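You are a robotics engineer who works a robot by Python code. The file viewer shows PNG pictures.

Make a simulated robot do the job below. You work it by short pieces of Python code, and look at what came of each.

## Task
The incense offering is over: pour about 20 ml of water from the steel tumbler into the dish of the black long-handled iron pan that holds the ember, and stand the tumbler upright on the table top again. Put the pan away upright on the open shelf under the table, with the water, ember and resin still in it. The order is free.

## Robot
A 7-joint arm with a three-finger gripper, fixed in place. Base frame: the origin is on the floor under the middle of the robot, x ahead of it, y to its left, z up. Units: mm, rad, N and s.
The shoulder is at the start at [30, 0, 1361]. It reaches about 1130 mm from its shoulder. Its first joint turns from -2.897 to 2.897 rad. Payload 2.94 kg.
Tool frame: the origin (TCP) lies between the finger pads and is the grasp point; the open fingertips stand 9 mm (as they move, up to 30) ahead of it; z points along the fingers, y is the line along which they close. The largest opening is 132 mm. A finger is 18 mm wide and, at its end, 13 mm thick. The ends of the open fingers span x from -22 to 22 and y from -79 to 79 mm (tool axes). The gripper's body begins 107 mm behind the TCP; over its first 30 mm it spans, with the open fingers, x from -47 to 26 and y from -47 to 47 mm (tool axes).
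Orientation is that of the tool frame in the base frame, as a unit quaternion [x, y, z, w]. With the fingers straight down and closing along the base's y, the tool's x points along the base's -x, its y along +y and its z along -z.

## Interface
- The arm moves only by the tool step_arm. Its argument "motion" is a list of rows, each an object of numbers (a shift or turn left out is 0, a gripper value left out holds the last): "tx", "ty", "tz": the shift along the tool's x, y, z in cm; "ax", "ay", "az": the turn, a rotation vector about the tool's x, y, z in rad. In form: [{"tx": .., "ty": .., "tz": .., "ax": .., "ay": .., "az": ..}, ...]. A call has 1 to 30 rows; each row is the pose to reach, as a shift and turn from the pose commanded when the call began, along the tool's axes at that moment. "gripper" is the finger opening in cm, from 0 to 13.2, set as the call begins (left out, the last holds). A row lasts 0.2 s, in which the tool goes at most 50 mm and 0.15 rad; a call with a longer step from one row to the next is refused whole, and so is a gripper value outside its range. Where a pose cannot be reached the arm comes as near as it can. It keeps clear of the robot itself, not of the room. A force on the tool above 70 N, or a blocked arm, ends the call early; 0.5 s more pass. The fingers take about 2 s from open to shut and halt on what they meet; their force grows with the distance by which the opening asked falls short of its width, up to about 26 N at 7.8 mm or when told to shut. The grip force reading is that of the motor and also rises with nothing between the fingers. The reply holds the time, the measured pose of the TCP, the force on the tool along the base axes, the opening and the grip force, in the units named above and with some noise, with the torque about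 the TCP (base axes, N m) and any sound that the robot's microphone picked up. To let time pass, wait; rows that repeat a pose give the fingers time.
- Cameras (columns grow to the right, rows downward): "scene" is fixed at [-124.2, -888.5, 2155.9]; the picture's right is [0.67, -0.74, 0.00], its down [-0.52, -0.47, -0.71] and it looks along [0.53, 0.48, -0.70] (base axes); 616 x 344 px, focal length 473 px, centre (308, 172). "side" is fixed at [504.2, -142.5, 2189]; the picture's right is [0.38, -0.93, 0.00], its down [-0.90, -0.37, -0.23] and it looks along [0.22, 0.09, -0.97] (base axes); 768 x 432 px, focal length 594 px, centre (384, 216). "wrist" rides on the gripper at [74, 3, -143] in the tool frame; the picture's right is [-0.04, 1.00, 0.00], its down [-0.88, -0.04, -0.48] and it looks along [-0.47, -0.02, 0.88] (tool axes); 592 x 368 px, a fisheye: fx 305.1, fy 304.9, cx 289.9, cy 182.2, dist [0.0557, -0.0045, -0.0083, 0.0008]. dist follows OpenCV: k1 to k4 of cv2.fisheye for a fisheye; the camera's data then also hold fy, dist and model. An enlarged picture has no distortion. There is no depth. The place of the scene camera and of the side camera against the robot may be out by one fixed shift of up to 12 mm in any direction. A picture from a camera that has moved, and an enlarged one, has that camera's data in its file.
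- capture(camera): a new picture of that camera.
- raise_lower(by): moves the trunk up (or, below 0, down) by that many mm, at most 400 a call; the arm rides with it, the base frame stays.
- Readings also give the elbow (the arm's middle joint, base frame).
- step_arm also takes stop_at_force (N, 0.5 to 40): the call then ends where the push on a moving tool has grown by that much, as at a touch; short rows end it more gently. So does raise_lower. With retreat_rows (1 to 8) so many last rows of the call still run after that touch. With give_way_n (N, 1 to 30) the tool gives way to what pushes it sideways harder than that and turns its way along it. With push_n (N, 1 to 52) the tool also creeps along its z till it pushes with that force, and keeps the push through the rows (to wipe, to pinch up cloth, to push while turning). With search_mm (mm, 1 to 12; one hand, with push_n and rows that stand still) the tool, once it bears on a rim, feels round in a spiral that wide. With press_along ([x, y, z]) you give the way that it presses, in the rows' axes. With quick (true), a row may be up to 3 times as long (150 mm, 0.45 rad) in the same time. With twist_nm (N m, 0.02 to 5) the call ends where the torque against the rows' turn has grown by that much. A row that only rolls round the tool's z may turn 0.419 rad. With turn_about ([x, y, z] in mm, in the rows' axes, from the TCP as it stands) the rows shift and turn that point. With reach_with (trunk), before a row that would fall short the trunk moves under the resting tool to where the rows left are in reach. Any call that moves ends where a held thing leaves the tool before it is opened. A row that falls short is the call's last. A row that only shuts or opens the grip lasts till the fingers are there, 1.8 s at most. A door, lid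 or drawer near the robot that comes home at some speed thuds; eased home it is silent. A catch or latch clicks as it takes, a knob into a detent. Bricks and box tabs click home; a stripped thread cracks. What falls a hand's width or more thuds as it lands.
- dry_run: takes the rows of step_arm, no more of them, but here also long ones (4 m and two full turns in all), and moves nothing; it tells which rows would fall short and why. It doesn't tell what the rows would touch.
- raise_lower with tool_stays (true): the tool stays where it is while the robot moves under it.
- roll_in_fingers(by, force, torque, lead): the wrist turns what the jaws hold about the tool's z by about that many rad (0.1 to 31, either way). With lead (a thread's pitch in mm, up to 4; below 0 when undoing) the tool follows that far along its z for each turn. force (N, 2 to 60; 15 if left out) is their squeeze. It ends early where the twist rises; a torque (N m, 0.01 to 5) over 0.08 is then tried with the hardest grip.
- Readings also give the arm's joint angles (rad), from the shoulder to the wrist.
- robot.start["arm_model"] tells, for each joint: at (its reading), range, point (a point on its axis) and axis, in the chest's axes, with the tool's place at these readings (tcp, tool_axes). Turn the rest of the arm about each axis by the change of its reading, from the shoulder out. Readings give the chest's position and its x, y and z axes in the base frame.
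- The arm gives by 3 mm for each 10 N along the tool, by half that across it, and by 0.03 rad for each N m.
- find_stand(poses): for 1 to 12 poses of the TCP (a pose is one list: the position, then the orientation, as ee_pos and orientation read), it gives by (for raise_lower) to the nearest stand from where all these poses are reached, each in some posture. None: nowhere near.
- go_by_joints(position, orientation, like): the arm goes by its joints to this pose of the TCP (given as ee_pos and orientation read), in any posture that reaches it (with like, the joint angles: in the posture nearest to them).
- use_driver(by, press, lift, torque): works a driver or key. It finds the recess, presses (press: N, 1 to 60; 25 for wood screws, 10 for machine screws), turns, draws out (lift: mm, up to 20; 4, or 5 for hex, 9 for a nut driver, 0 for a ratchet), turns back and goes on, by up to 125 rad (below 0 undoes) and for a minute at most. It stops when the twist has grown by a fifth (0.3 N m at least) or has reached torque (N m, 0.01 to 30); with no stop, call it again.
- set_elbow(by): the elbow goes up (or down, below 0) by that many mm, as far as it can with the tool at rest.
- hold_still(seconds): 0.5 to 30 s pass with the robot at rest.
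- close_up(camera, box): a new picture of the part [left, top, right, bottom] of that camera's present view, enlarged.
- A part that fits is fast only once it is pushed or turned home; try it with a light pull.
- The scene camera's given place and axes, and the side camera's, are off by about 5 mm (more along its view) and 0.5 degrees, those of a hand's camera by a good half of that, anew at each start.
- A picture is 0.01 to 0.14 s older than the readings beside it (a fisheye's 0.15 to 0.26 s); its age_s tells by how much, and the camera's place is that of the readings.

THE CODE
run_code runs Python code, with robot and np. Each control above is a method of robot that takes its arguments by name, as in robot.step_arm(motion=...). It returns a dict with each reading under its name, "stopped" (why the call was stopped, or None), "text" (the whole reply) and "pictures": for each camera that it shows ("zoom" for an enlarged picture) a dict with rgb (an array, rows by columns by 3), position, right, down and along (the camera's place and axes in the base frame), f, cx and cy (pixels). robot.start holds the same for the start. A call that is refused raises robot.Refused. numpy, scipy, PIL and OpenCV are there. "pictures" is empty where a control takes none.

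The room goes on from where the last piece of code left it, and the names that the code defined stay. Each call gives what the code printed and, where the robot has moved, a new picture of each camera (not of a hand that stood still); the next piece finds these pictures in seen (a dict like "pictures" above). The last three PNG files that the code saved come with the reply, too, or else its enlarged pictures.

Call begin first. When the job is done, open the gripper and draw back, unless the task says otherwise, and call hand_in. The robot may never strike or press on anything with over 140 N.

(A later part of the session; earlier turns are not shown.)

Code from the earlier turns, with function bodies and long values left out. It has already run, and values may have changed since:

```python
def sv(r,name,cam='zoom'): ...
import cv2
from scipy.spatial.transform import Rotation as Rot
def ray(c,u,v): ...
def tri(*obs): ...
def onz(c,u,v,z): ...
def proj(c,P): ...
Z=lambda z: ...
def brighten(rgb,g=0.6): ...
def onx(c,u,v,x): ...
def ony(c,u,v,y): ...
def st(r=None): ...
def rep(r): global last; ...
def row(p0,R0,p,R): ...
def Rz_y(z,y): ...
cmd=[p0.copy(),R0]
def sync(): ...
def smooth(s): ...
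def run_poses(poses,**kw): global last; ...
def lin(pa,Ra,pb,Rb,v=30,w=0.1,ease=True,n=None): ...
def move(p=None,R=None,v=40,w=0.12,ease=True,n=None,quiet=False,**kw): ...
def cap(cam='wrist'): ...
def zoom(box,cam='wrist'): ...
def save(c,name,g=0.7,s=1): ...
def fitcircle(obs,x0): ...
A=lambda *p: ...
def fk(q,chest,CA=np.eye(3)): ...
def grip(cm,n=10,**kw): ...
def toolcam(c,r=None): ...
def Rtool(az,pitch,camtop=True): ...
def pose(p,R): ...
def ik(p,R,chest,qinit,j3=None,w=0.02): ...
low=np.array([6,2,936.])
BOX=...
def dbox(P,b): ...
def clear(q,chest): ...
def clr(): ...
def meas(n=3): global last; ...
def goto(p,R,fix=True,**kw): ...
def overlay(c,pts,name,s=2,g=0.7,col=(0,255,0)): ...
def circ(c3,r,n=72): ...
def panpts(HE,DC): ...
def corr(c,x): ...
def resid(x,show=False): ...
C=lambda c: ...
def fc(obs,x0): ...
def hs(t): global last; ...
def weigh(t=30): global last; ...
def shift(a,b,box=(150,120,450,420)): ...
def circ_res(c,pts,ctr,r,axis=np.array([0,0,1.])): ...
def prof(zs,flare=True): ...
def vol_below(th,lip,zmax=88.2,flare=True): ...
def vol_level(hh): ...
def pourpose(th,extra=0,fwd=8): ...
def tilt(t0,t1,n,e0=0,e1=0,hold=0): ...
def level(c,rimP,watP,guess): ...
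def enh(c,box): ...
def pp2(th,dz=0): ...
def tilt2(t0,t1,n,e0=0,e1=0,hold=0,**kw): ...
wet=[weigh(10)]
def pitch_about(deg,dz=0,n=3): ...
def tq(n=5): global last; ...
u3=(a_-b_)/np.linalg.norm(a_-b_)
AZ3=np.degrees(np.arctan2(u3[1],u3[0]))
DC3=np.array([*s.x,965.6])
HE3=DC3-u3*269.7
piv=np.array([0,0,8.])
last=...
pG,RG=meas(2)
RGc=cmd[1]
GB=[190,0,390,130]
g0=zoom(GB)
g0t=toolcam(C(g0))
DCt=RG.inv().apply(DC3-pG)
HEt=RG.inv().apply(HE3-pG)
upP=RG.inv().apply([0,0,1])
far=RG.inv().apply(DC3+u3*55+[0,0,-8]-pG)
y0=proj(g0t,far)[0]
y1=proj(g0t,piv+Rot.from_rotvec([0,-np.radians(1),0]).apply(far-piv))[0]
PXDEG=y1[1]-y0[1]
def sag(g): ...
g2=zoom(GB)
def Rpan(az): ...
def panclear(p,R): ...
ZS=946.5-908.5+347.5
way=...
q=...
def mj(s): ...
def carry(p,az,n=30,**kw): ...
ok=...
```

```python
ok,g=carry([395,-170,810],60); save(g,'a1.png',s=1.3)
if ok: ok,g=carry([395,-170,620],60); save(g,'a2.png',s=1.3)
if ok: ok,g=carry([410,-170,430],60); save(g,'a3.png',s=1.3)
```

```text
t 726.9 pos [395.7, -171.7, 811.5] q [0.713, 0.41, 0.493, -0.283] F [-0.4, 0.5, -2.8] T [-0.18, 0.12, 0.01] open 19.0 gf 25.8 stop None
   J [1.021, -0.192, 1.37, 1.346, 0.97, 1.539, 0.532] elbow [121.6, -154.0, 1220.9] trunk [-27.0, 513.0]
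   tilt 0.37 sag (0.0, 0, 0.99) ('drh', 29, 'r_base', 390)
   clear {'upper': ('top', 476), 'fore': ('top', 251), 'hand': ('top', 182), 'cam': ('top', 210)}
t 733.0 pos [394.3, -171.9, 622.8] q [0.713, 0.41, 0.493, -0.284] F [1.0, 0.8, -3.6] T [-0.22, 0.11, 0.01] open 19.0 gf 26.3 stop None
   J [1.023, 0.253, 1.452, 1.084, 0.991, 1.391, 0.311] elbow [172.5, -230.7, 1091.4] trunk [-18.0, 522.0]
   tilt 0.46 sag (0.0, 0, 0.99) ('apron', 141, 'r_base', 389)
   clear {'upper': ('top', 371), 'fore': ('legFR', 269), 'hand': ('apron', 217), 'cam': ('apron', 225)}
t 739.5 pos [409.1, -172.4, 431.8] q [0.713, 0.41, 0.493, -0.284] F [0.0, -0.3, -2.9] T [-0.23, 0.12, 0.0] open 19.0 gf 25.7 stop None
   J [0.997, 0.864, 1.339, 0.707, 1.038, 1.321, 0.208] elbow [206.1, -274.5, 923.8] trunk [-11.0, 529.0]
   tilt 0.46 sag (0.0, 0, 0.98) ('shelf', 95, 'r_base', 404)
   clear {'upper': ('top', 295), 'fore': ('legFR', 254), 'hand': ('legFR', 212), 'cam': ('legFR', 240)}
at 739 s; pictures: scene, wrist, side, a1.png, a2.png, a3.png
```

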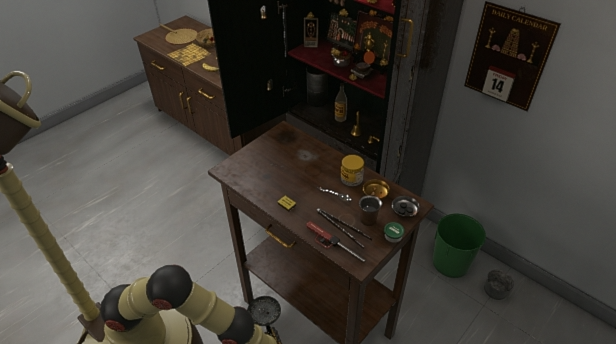

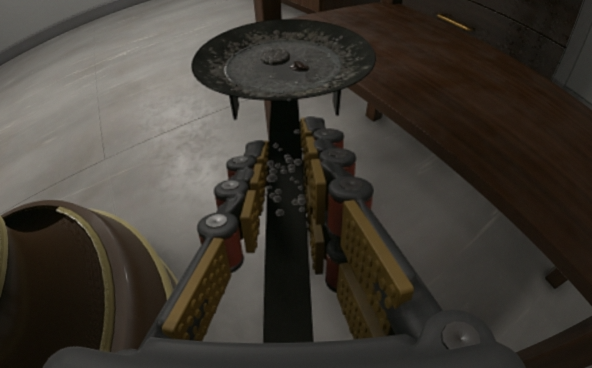

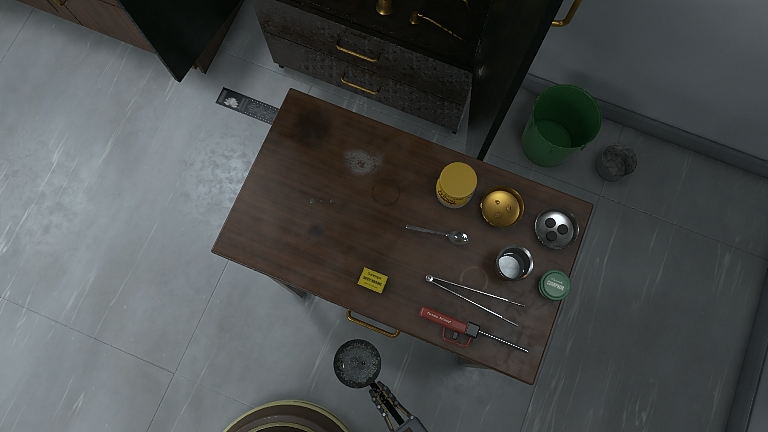

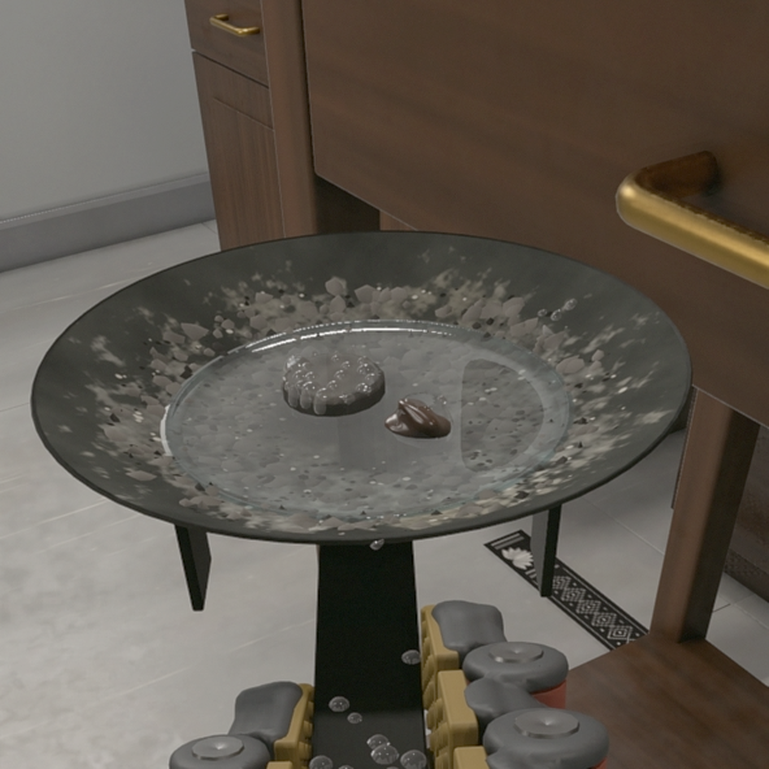

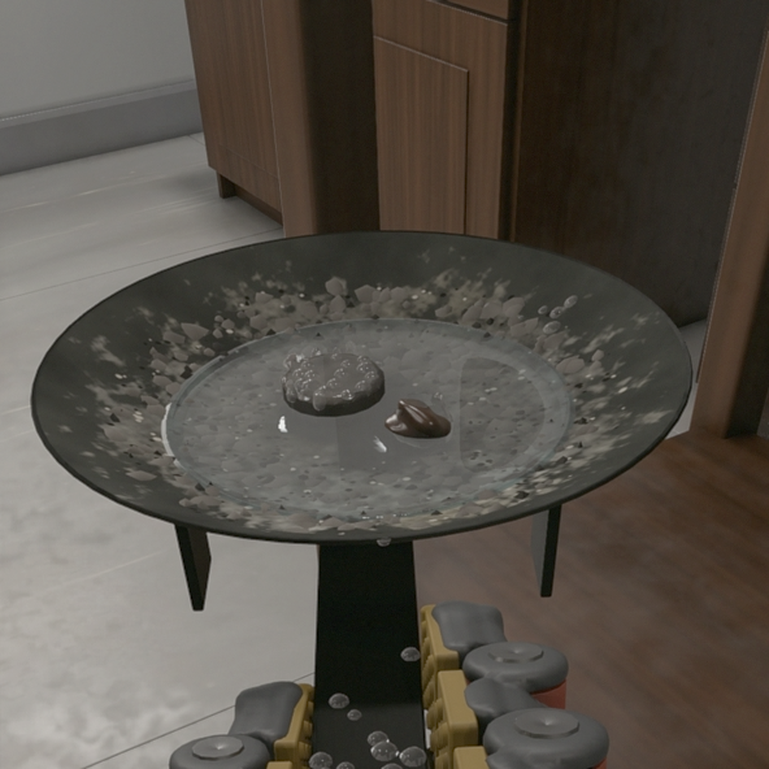

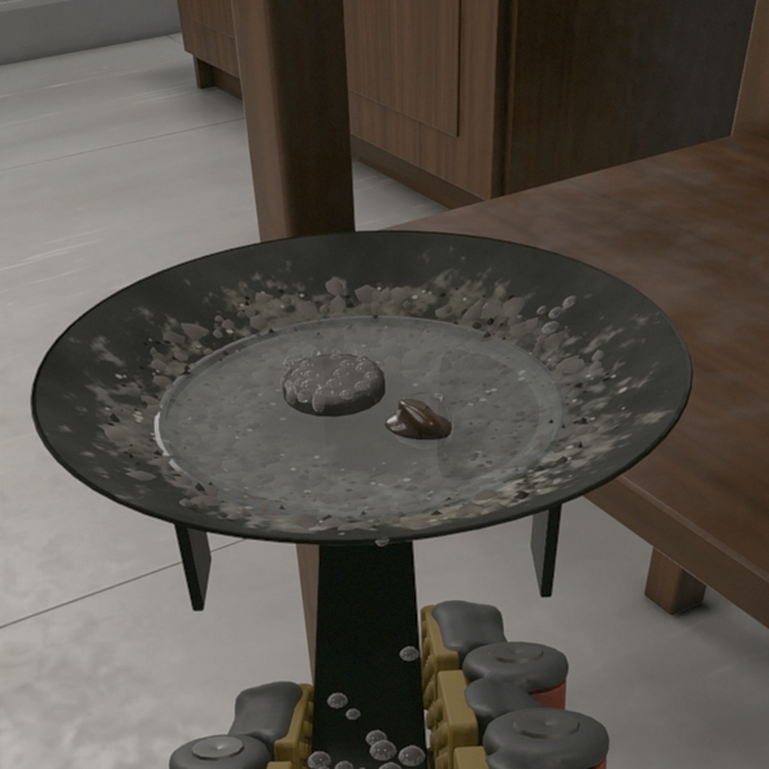

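```python
d=robot.dry_run(motion=[row(cmd[0],cmd[1],p,Rpan(a)) for p,a in [([580,-125,425],52),([755,-60,420],42),([755,-60,ZS-4],42)]])['text']; print(d)
ok='every row' in d
if ok: ok,g=carry([580,-125,425],52); save(g,'a1.png',s=1.3)
if ok: ok,g=carry([755,-60,420],42); save(g,'a2.png',s=1.3)
if ok: ok,g=carry([755,-60,ZS+12],42,n=12); save(g,'a3.png',s=1.3)
```

```text
every row is in reach
t 745.6 pos [577.2, -126.7, 425.3] q [0.738, 0.363, 0.51, -0.25] F [-0.4, 0.2, -3.7] T [-0.2, 0.17, 0.0] open 19.0 gf 25.4 stop None
   J [0.689, 0.953, 1.251, 0.616, 1.424, 1.239, 0.335] elbow [289.1, -213.2, 902.6] trunk [-5.0, 535.0]
   tilt 0.32 sag (0.0, 0, 0.98) ('shelf', 36, 'r_base', 544)
   clear {'upper': ('drh', 206), 'fore': ('legFR', 125), 'hand': ('shelf', 99), 'cam': ('legFR', 156)}
t 752.0 pos [753.7, -61.4, 419.3] q [0.767, 0.294, 0.531, -0.206] F [0.2, -0.1, -3.6] T [-0.17, 0.22, -0.01] open 19.0 gf 25.9 stop None
   J [0.405, 1.127, 1.077, 0.464, 1.789, 1.063, 0.492] elbow [357.6, -142.8, 865.4] trunk [-5.0, 535.0]
   tilt 0.67 sag (0.0, 0, 0.96) ('shelf', 28, 'r_base', 658)
   clear {'upper': ('drh', 125), 'fore': ('drh', 90), 'hand': ('shelf', 65), 'cam': ('shelf', 144)}
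t 754.6 pos [752.9, -61.0, 399.4] q [0.767, 0.295, 0.531, -0.207] F [-0.5, -0.5, -3.0] T [-0.21, 0.17, 0.0] open 19.0 gf 26.0 stop None
   J [0.405, 1.201, 1.038, 0.433, 1.792, 1.065, 0.489] elbow [360.3, -140.9, 844.1] trunk [-1.0, 539.0]
   tilt 0.70 sag (0.0, 0, 0.96) ('shelf', 8, 'r_base', 657)
   clear {'upper': ('drh', 123), 'fore': ('shelf', 99), 'hand': ('shelf', 44), 'cam': ('shelf', 122)}
at 755 s; pictures: scene, wrist, side, a1.png, a2.png, a3.png
```

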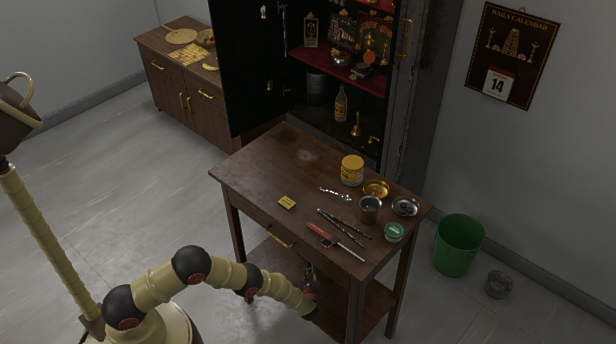

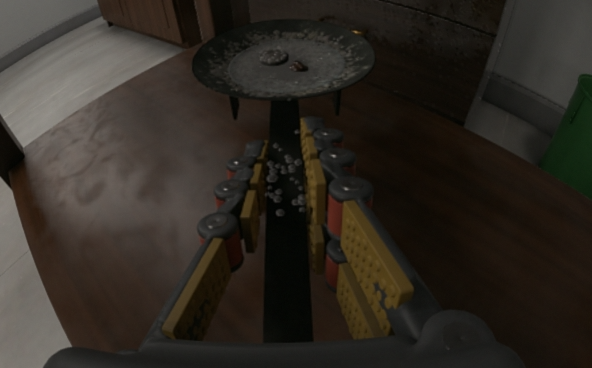

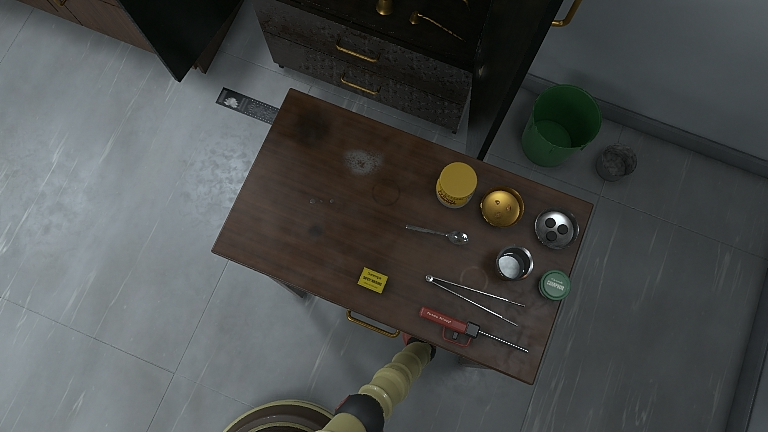

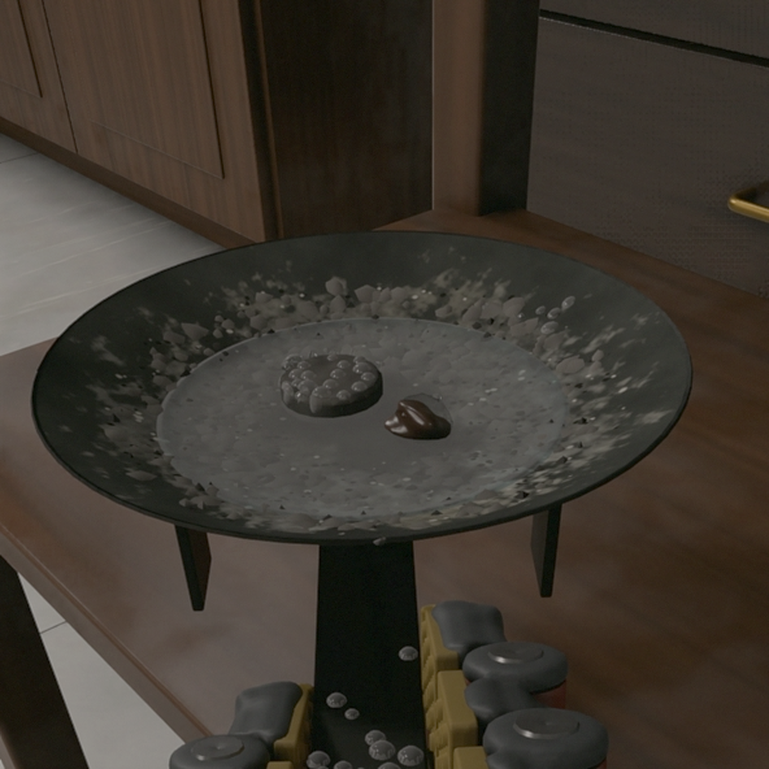

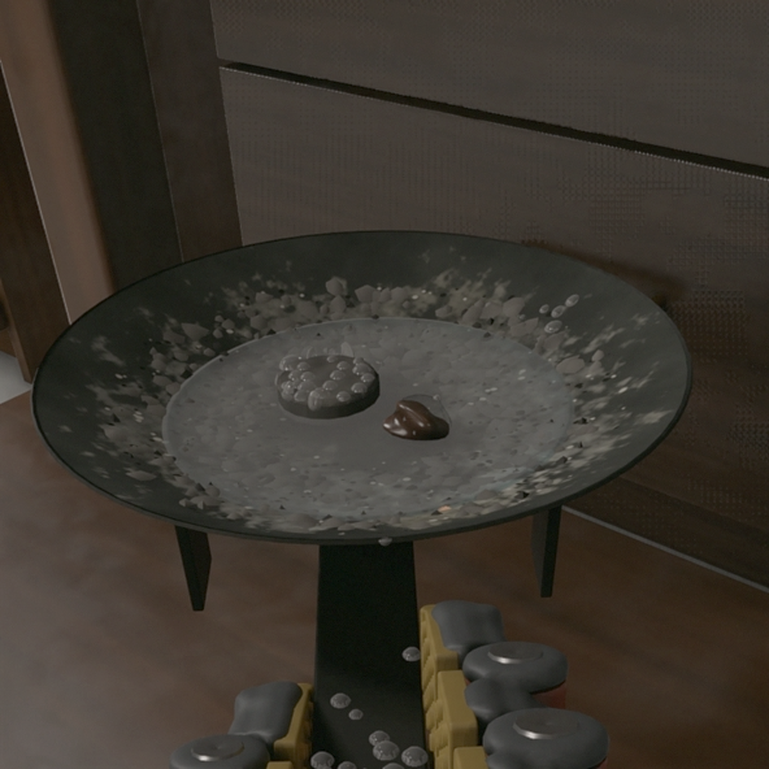

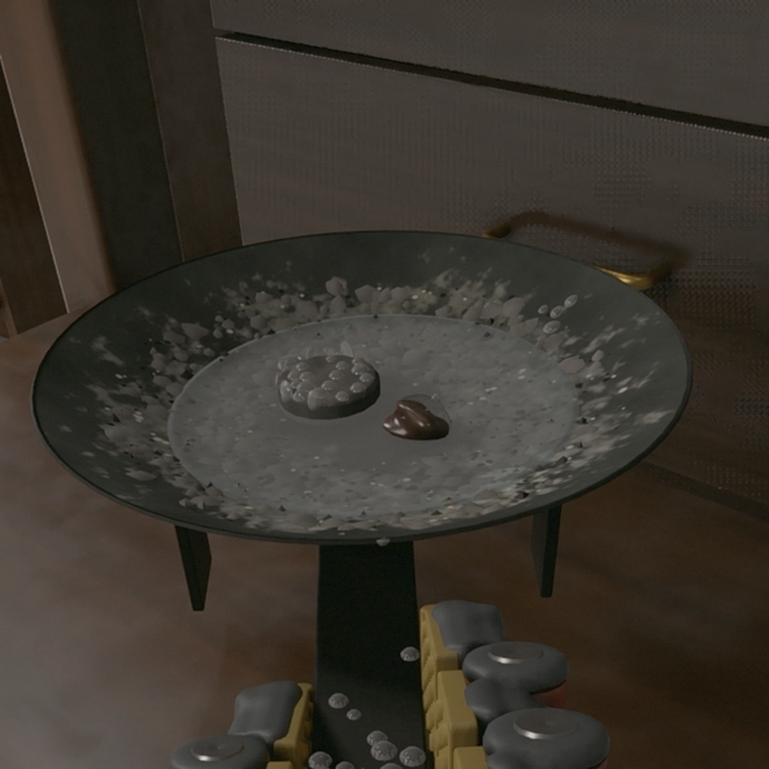

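```python
pm,Rm=st(); print('dish',(pm+Rm.apply(DCt)).round(0),'handle end',(pm+Rm.apply(HEt)).round(0))
r=move(cmd[0]+[0,0,-6],v=1.5)
for i in range(14):
    r=move(cmd[0]+[0,0,-1.3],n=2,quiet=True); rr=robot.hold_still(seconds=0.8); last=rr
    print(rr['ee_pos'],rr['mean force'],rr['torque'])
    if rr['mean force'][2]>-0.8: break
g=zoom(GB); print(sag(g)); save(g,'a1.png',s=1.3)
```

```text
dish [835.  10. 419.] handle end [ 635. -171.  396.]
t 756.0 pos [756.1, -60.0, 391.0] q [0.767, 0.295, 0.531, -0.207] F [-0.2, -0.3, -3.4] T [-0.18, 0.18, -0.02] open 19.0 gf 25.3 stop None
   J [0.405, 1.229, 1.019, 0.421, 1.791, 1.063, 0.492] elbow [361.6, -141.7, 840.3] trunk [-1.0, 539.0]
[753.6, -60.8, 390.2] [0.3, 0.01, -3.47] [-0.19, 0.19, 0.0]
[753.2, -61.2, 388.0] [0.23, -0.29, -3.43] [-0.17, 0.16, -0.02]
[754.1, -60.3, 387.1] [0.23, 0.04, -3.38] [-0.17, 0.18, -0.04]
[754.6, -61.5, 386.1] [0.25, 0.05, -2.61] [-0.23, 0.29, 0.01]
[754.2, -61.4, 385.5] [0.32, 0.56, -0.44] [-0.24, 0.38, 0.16]
(0.12, 0, 0.94)
at 764 s; pictures: scene, wrist, side, a1.png
```

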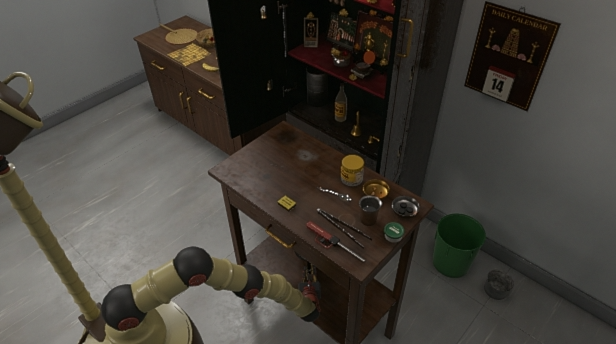

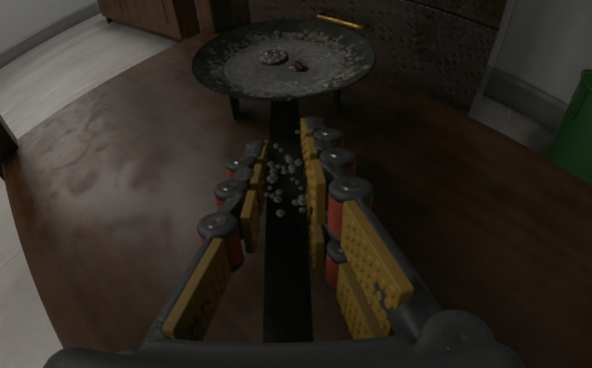

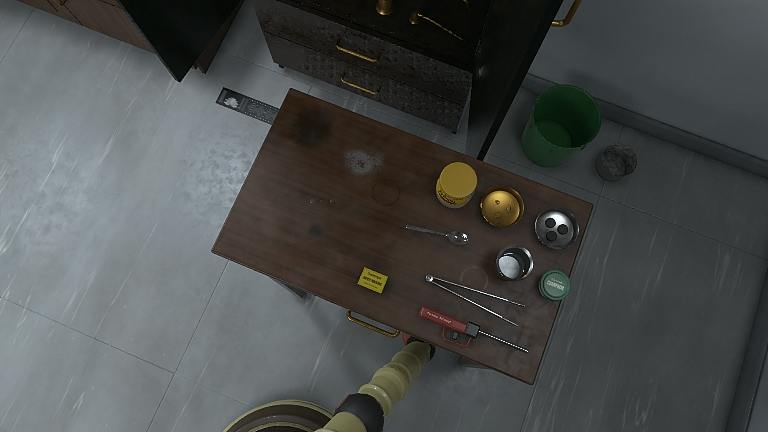

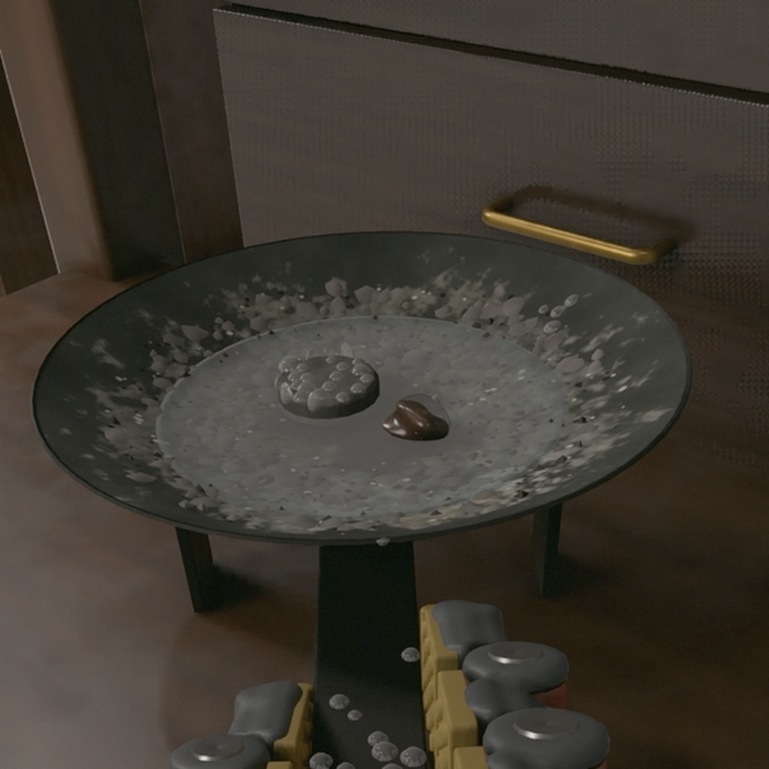

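```python
pf=cmd[0]+cmd[1].apply(HEt); Rn=cmd[1]*Rot.from_rotvec([0,-np.radians(0.3),0])
r=move(pf-Rn.apply(HEt),Rn,n=3); print(tq(3))
r=grip(2.4,n=4)
r=grip(4.5,n=4)
g=zoom(GB); print(sag(g)); save(g,'a1.png',s=1.3)
u4=np.array([np.cos(np.radians(42)),np.sin(np.radians(42)),0])
r=move(cmd[0]+[0,0,10],v=2.5)
r=move(cmd[0]-u4*25+[0,0,25],v=6); clr()
r=move(cmd[0]-u4*40+[0,0,30],v=10); clr()
f1=cap(); save(f1,'a2.png',s=2,g=0.6)
f2=zoom([200,0,380,170]); save(f2,'a3.png',s=1.5,g=0.6)
```

```text
t 764.7 pos [753.1, -61.1, 385.6] q [0.769, 0.296, 0.528, -0.206] F [-1.0, 1.6, 0.9] T [-0.31, 0.22, -0.08] open 19.0 gf 25.8 stop None
   J [0.403, 1.244, 1.012, 0.417, 1.789, 1.058, 0.49] elbow [358.8, -137.4, 833.8] trunk [-1.0, 539.0]
Tpitch 0.263 Fz 0.79 pitch 20.96 zc 382.7
t 768.2 pos [753.0, -61.3, 385.7] q [0.77, 0.295, 0.528, -0.206] F [-0.3, 0.6, 0.1] T [-0.01, 0.03, -0.02] open 23.4 gf 0.0 stop None
   J [0.403, 1.243, 1.012, 0.419, 1.787, 1.056, 0.492] elbow [358.8, -137.4, 833.8] trunk [-1.0, 539.0]
t 769.8 pos [754.7, -61.1, 385.1] q [0.769, 0.296, 0.527, -0.208] F [-0.8, -0.6, 0.1] T [-0.01, 0.03, 0.0] open 44.6 gf 0.0 stop None
   J [0.405, 1.244, 1.009, 0.417, 1.785, 1.056, 0.496] elbow [358.8, -137.4, 833.8] trunk [-1.0, 539.0]
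(0.0, -2, 0.93)
t 771.4 pos [751.5, -62.0, 394.7] q [0.769, 0.297, 0.528, -0.204] F [0.6, -0.1, -0.3] T [-0.03, -0.02, 0.01] open 44.6 gf 0.0 stop None
   J [0.405, 1.21, 1.031, 0.435, 1.791, 1.056, 0.483] elbow [359.2, -141.8, 845.2] trunk [-1.0, 539.0]
t 773.7 pos [735.0, -78.4, 419.8] q [0.769, 0.297, 0.528, -0.204] F [-0.1, 0.2, 0.7] T [0.0, 0.02, 0.04] open 44.6 gf 0.0 stop None
   J [0.443, 1.101, 1.091, 0.501, 1.763, 1.077, 0.466] elbow [351.0, -153.4, 870.9] trunk [-1.0, 539.0]
   clear {'upper': ('drh', 133), 'fore': ('drh', 98), 'hand': ('shelf', 66), 'cam': ('shelf', 144)}
t 775.9 pos [705.1, -104.0, 450.2] q [0.769, 0.297, 0.528, -0.204] F [-0.7, -0.5, 0.0] T [0.02, -0.01, 0.02] open 44.6 gf 0.0 stop None
   J [0.511, 0.97, 1.161, 0.59, 1.714, 1.108, 0.442] elbow [336.0, -173.3, 910.8] trunk [-1.0, 539.0]
   clear {'upper': ('drh', 158), 'fore': ('legFR', 86), 'hand': ('legFR', 83), 'cam': ('apron', 147)}
at 776 s; pictures: scene, wrist, side, a1.png, a2.png, a3.png
```

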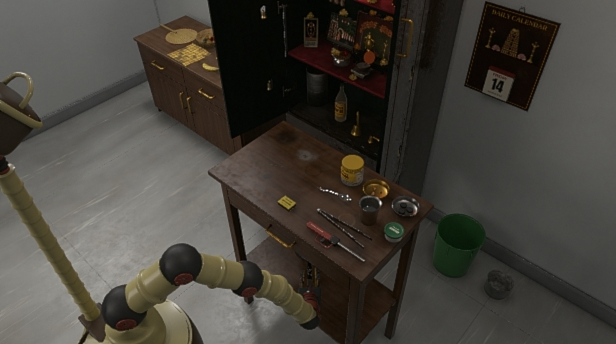

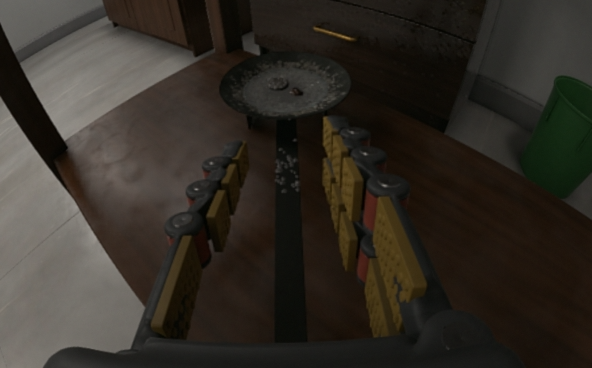

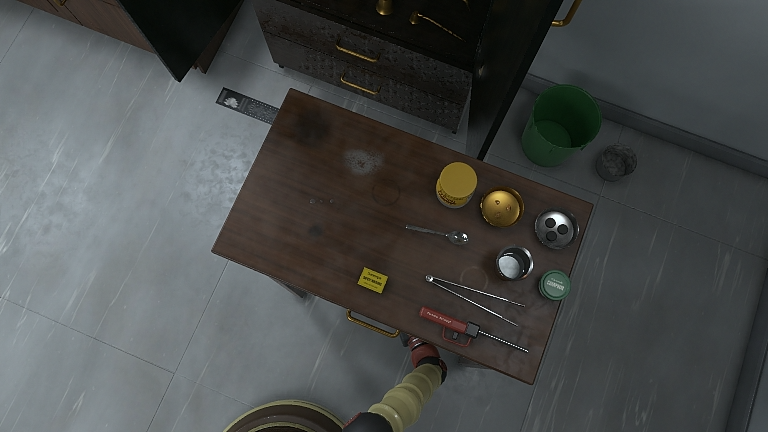

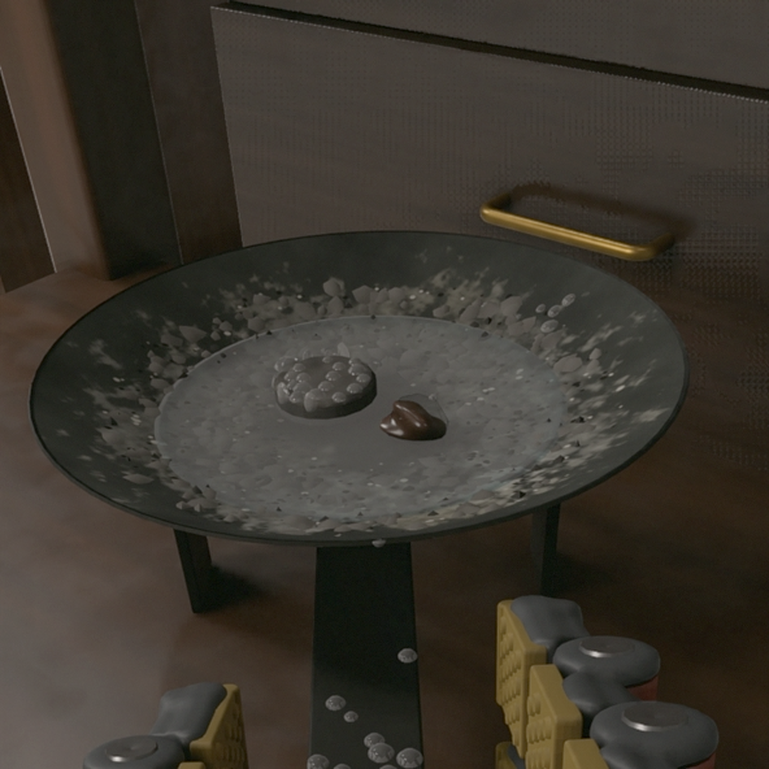

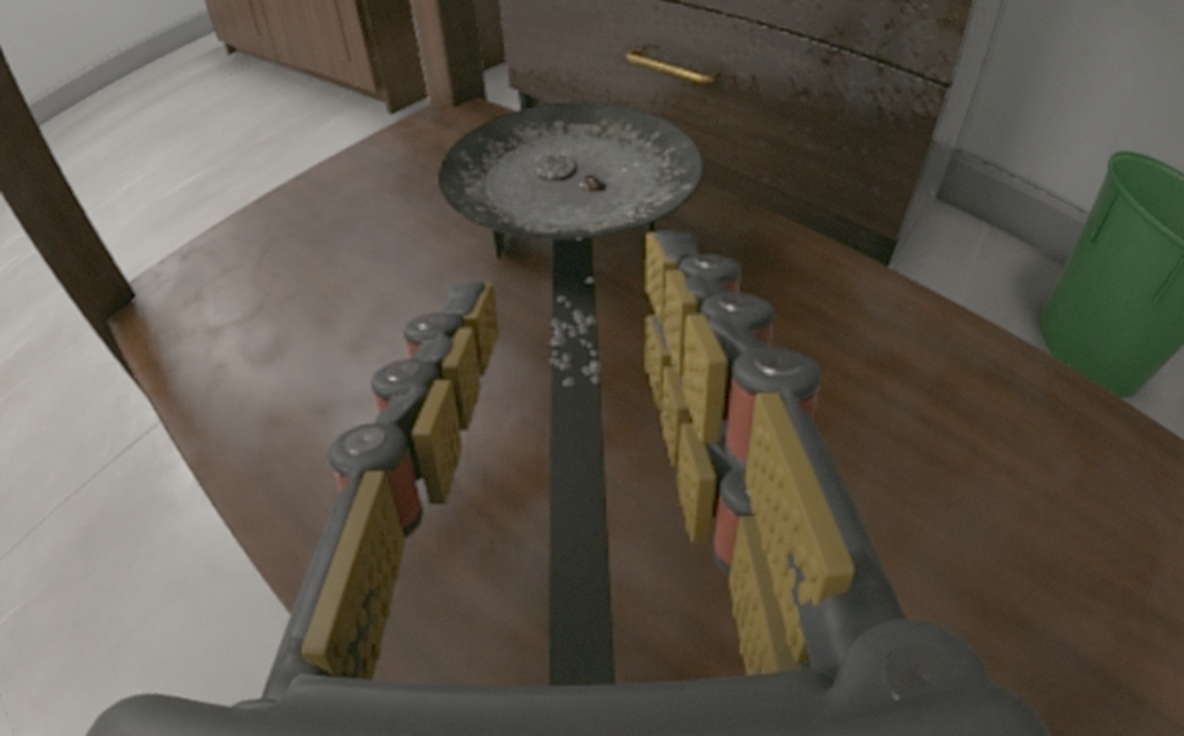

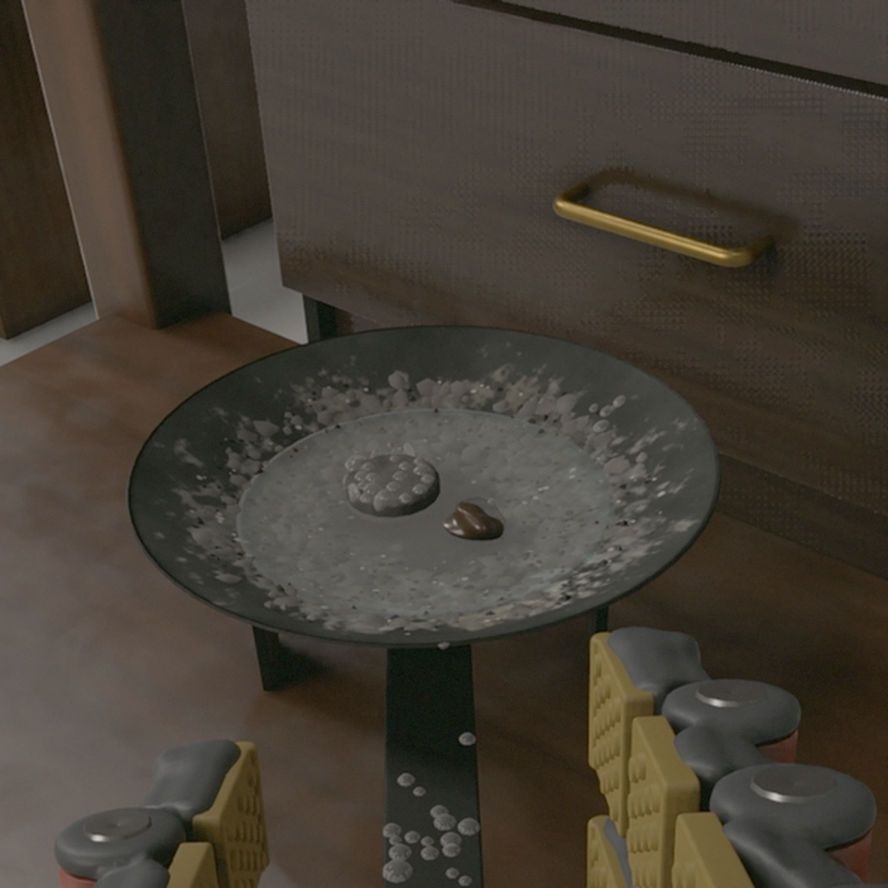

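```python
r=move([580,-115,490],Rtool(48,21),v=25); clr()
r=move([470,-130,560],Rtool(40,21),v=25); clr()
r=move([440,-150,600],Rtool(30,21),v=25,gripper=13.2); clr()
r=grip(13.2,n=5)
r=robot.hold_still(seconds=3); last=r
f3=cap(); save(f3,'a1.png',s=2,g=0.6)
pp=proj(f3,[760,-60,385])[0]; f4=zoom([pp[0]-100,max(0,pp[1]-100),pp[0]+100,max(0,pp[1]-100)+200]); save(f4,'a2.png',s=1.5,g=0.6)
f5=zoom([205,80,605,390],'side'); save(f5,'a3.png',s=2,g=0.65)
```

```text
t 778.2 pos [579.8, -115.5, 490.1] q [0.755, 0.334, 0.517, -0.228] F [0.1, 0.3, 0.1] T [-0.03, -0.02, -0.01] open 44.6 gf 0.1 stop None
   J [0.667, 0.686, 1.356, 0.799, 1.524, 1.197, 0.316] elbow [280.6, -196.1, 974.6] trunk [-1.0, 539.0]
   clear {'upper': ('top', 224), 'fore': ('legFR', 146), 'hand': ('legFR', 137), 'cam': ('apron', 131)}
t 780.9 pos [470.1, -131.0, 562.0] q [0.775, 0.283, 0.531, -0.194] F [-0.1, 0.8, -0.1] T [0.0, 0.0, 0.0] open 44.6 gf 0.0 stop None
   J [0.867, 0.326, 1.511, 1.147, 1.515, 1.206, 0.166] elbow [208.0, -207.8, 1063.5] trunk [-1.0, 539.0]
   clear {'upper': ('top', 325), 'fore': ('drh', 266), 'hand': ('apron', 205), 'cam': ('drh', 188)}
t 782.2 pos [439.3, -151.3, 601.4] q [0.796, 0.213, 0.547, -0.149] F [-0.4, 0.1, -0.5] T [-0.01, 0.0, 0.02] open 119.2 gf 0.1 stop None
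   J [0.963, 0.166, 1.545, 1.33, 1.614, 1.197, 0.11] elbow [173.5, -208.3, 1104.6] trunk [-13.0, 527.0]
   clear {'upper': ('top', 375), 'fore': ('drh', 307), 'hand': ('apron', 222), 'cam': ('drh', 208)}
t 783.3 pos [439.1, -151.3, 601.4] q [0.795, 0.213, 0.547, -0.15] F [0.2, -0.5, 0.6] T [0.02, -0.01, 0.06] open 132.3 gf 0.1 stop None
   J [0.963, 0.168, 1.545, 1.328, 1.611, 1.199, 0.11] elbow [172.8, -209.4, 1106.7] trunk [-22.0, 518.0]
at 786 s; pictures: scene, wrist, side, a1.png, a2.png, a3.png
```

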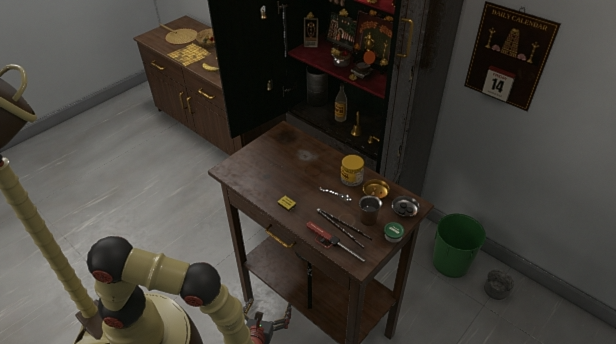

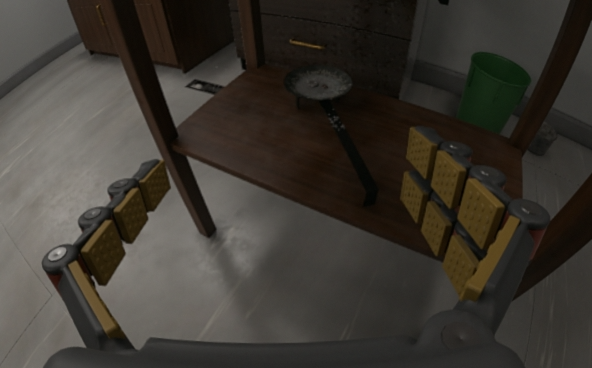

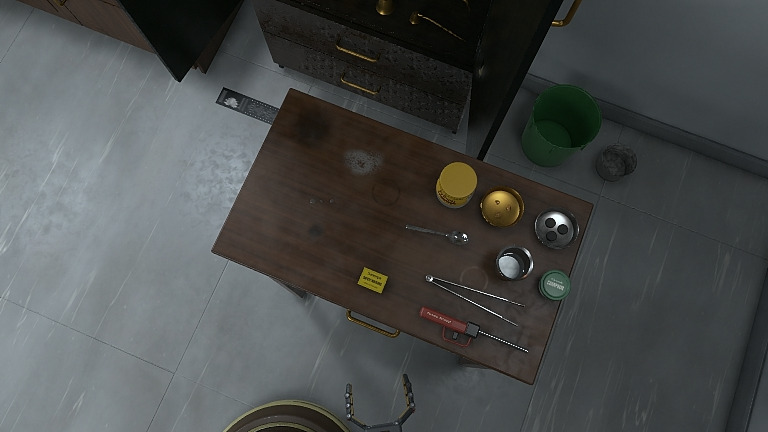

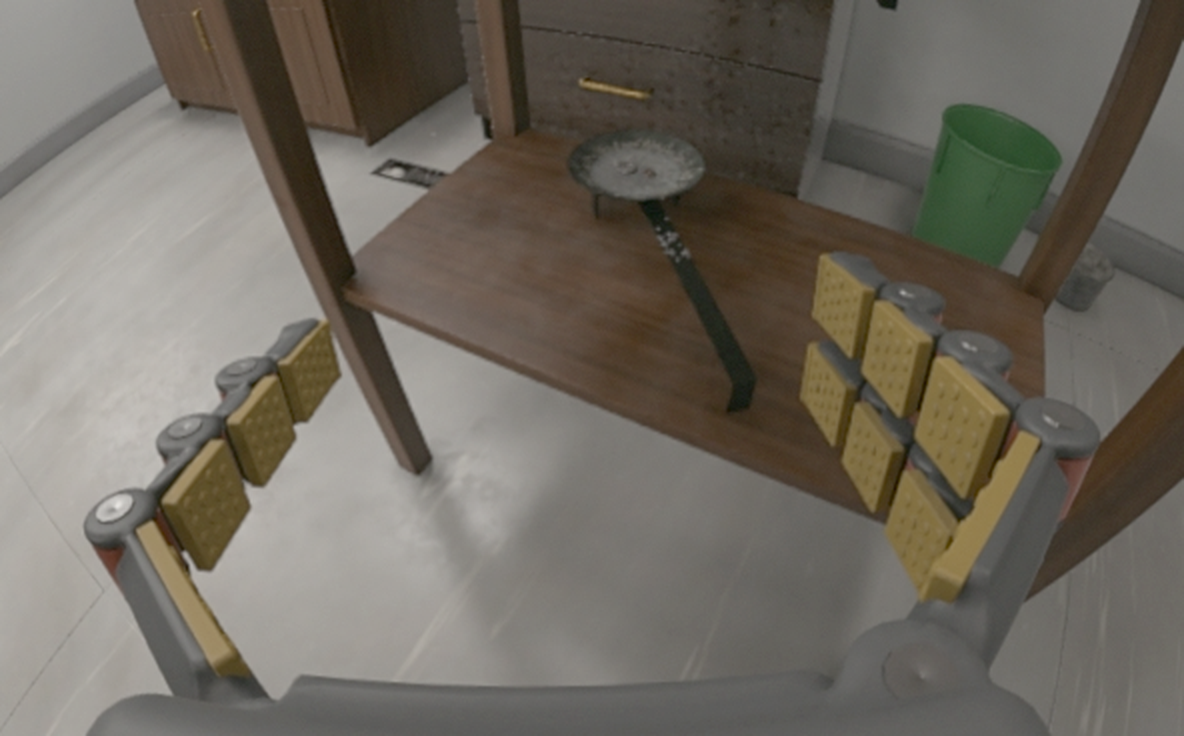

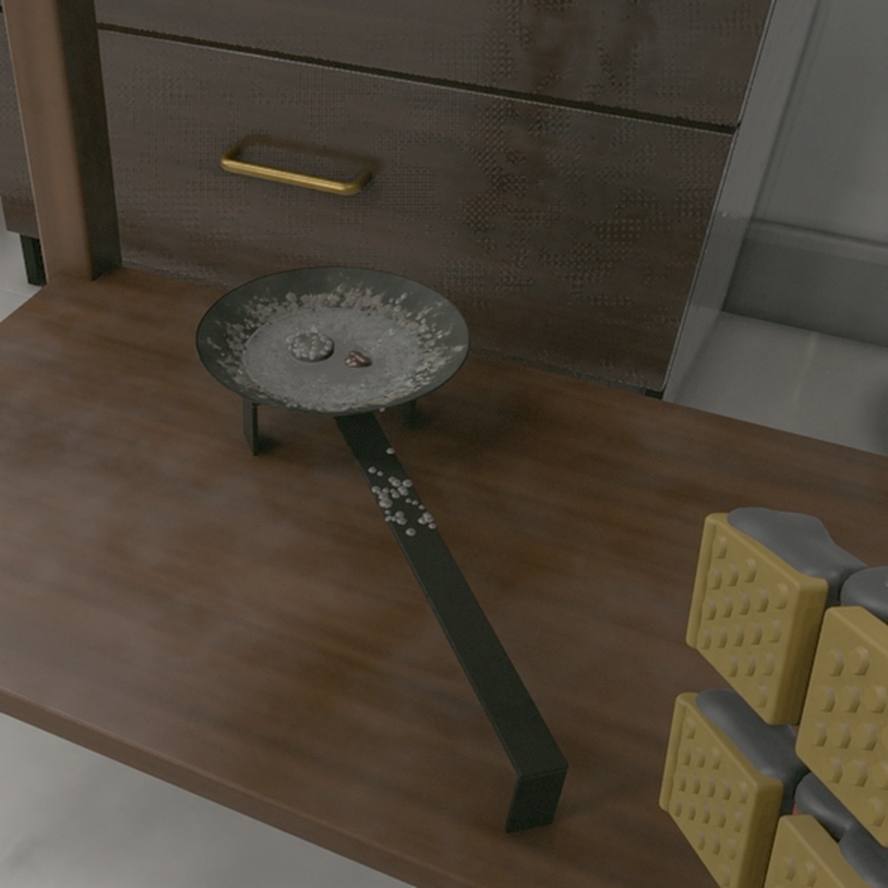

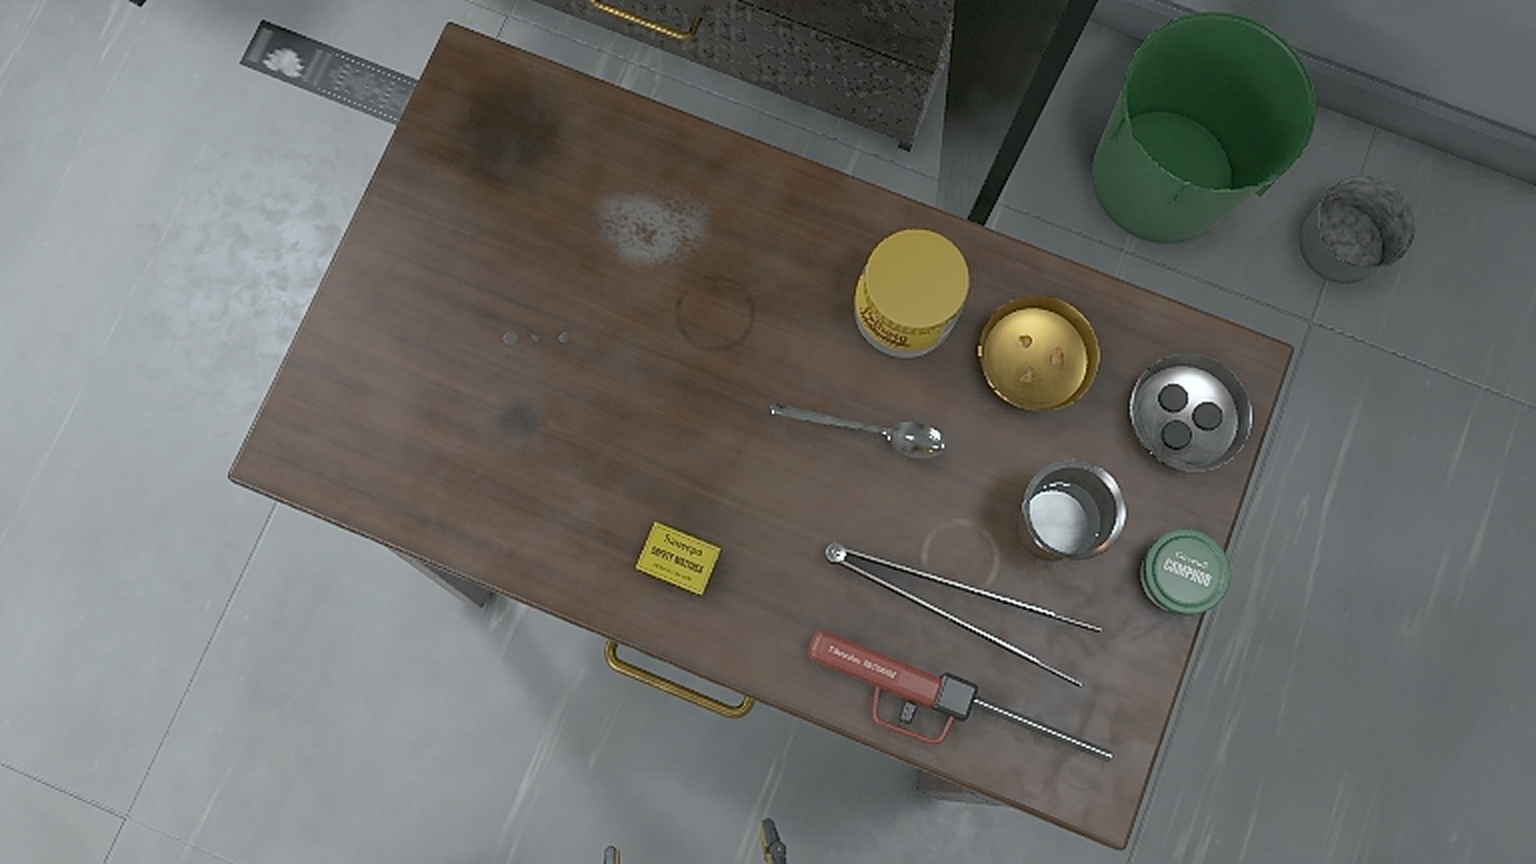

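Request:
hand_in()

```text
Handed in.
```

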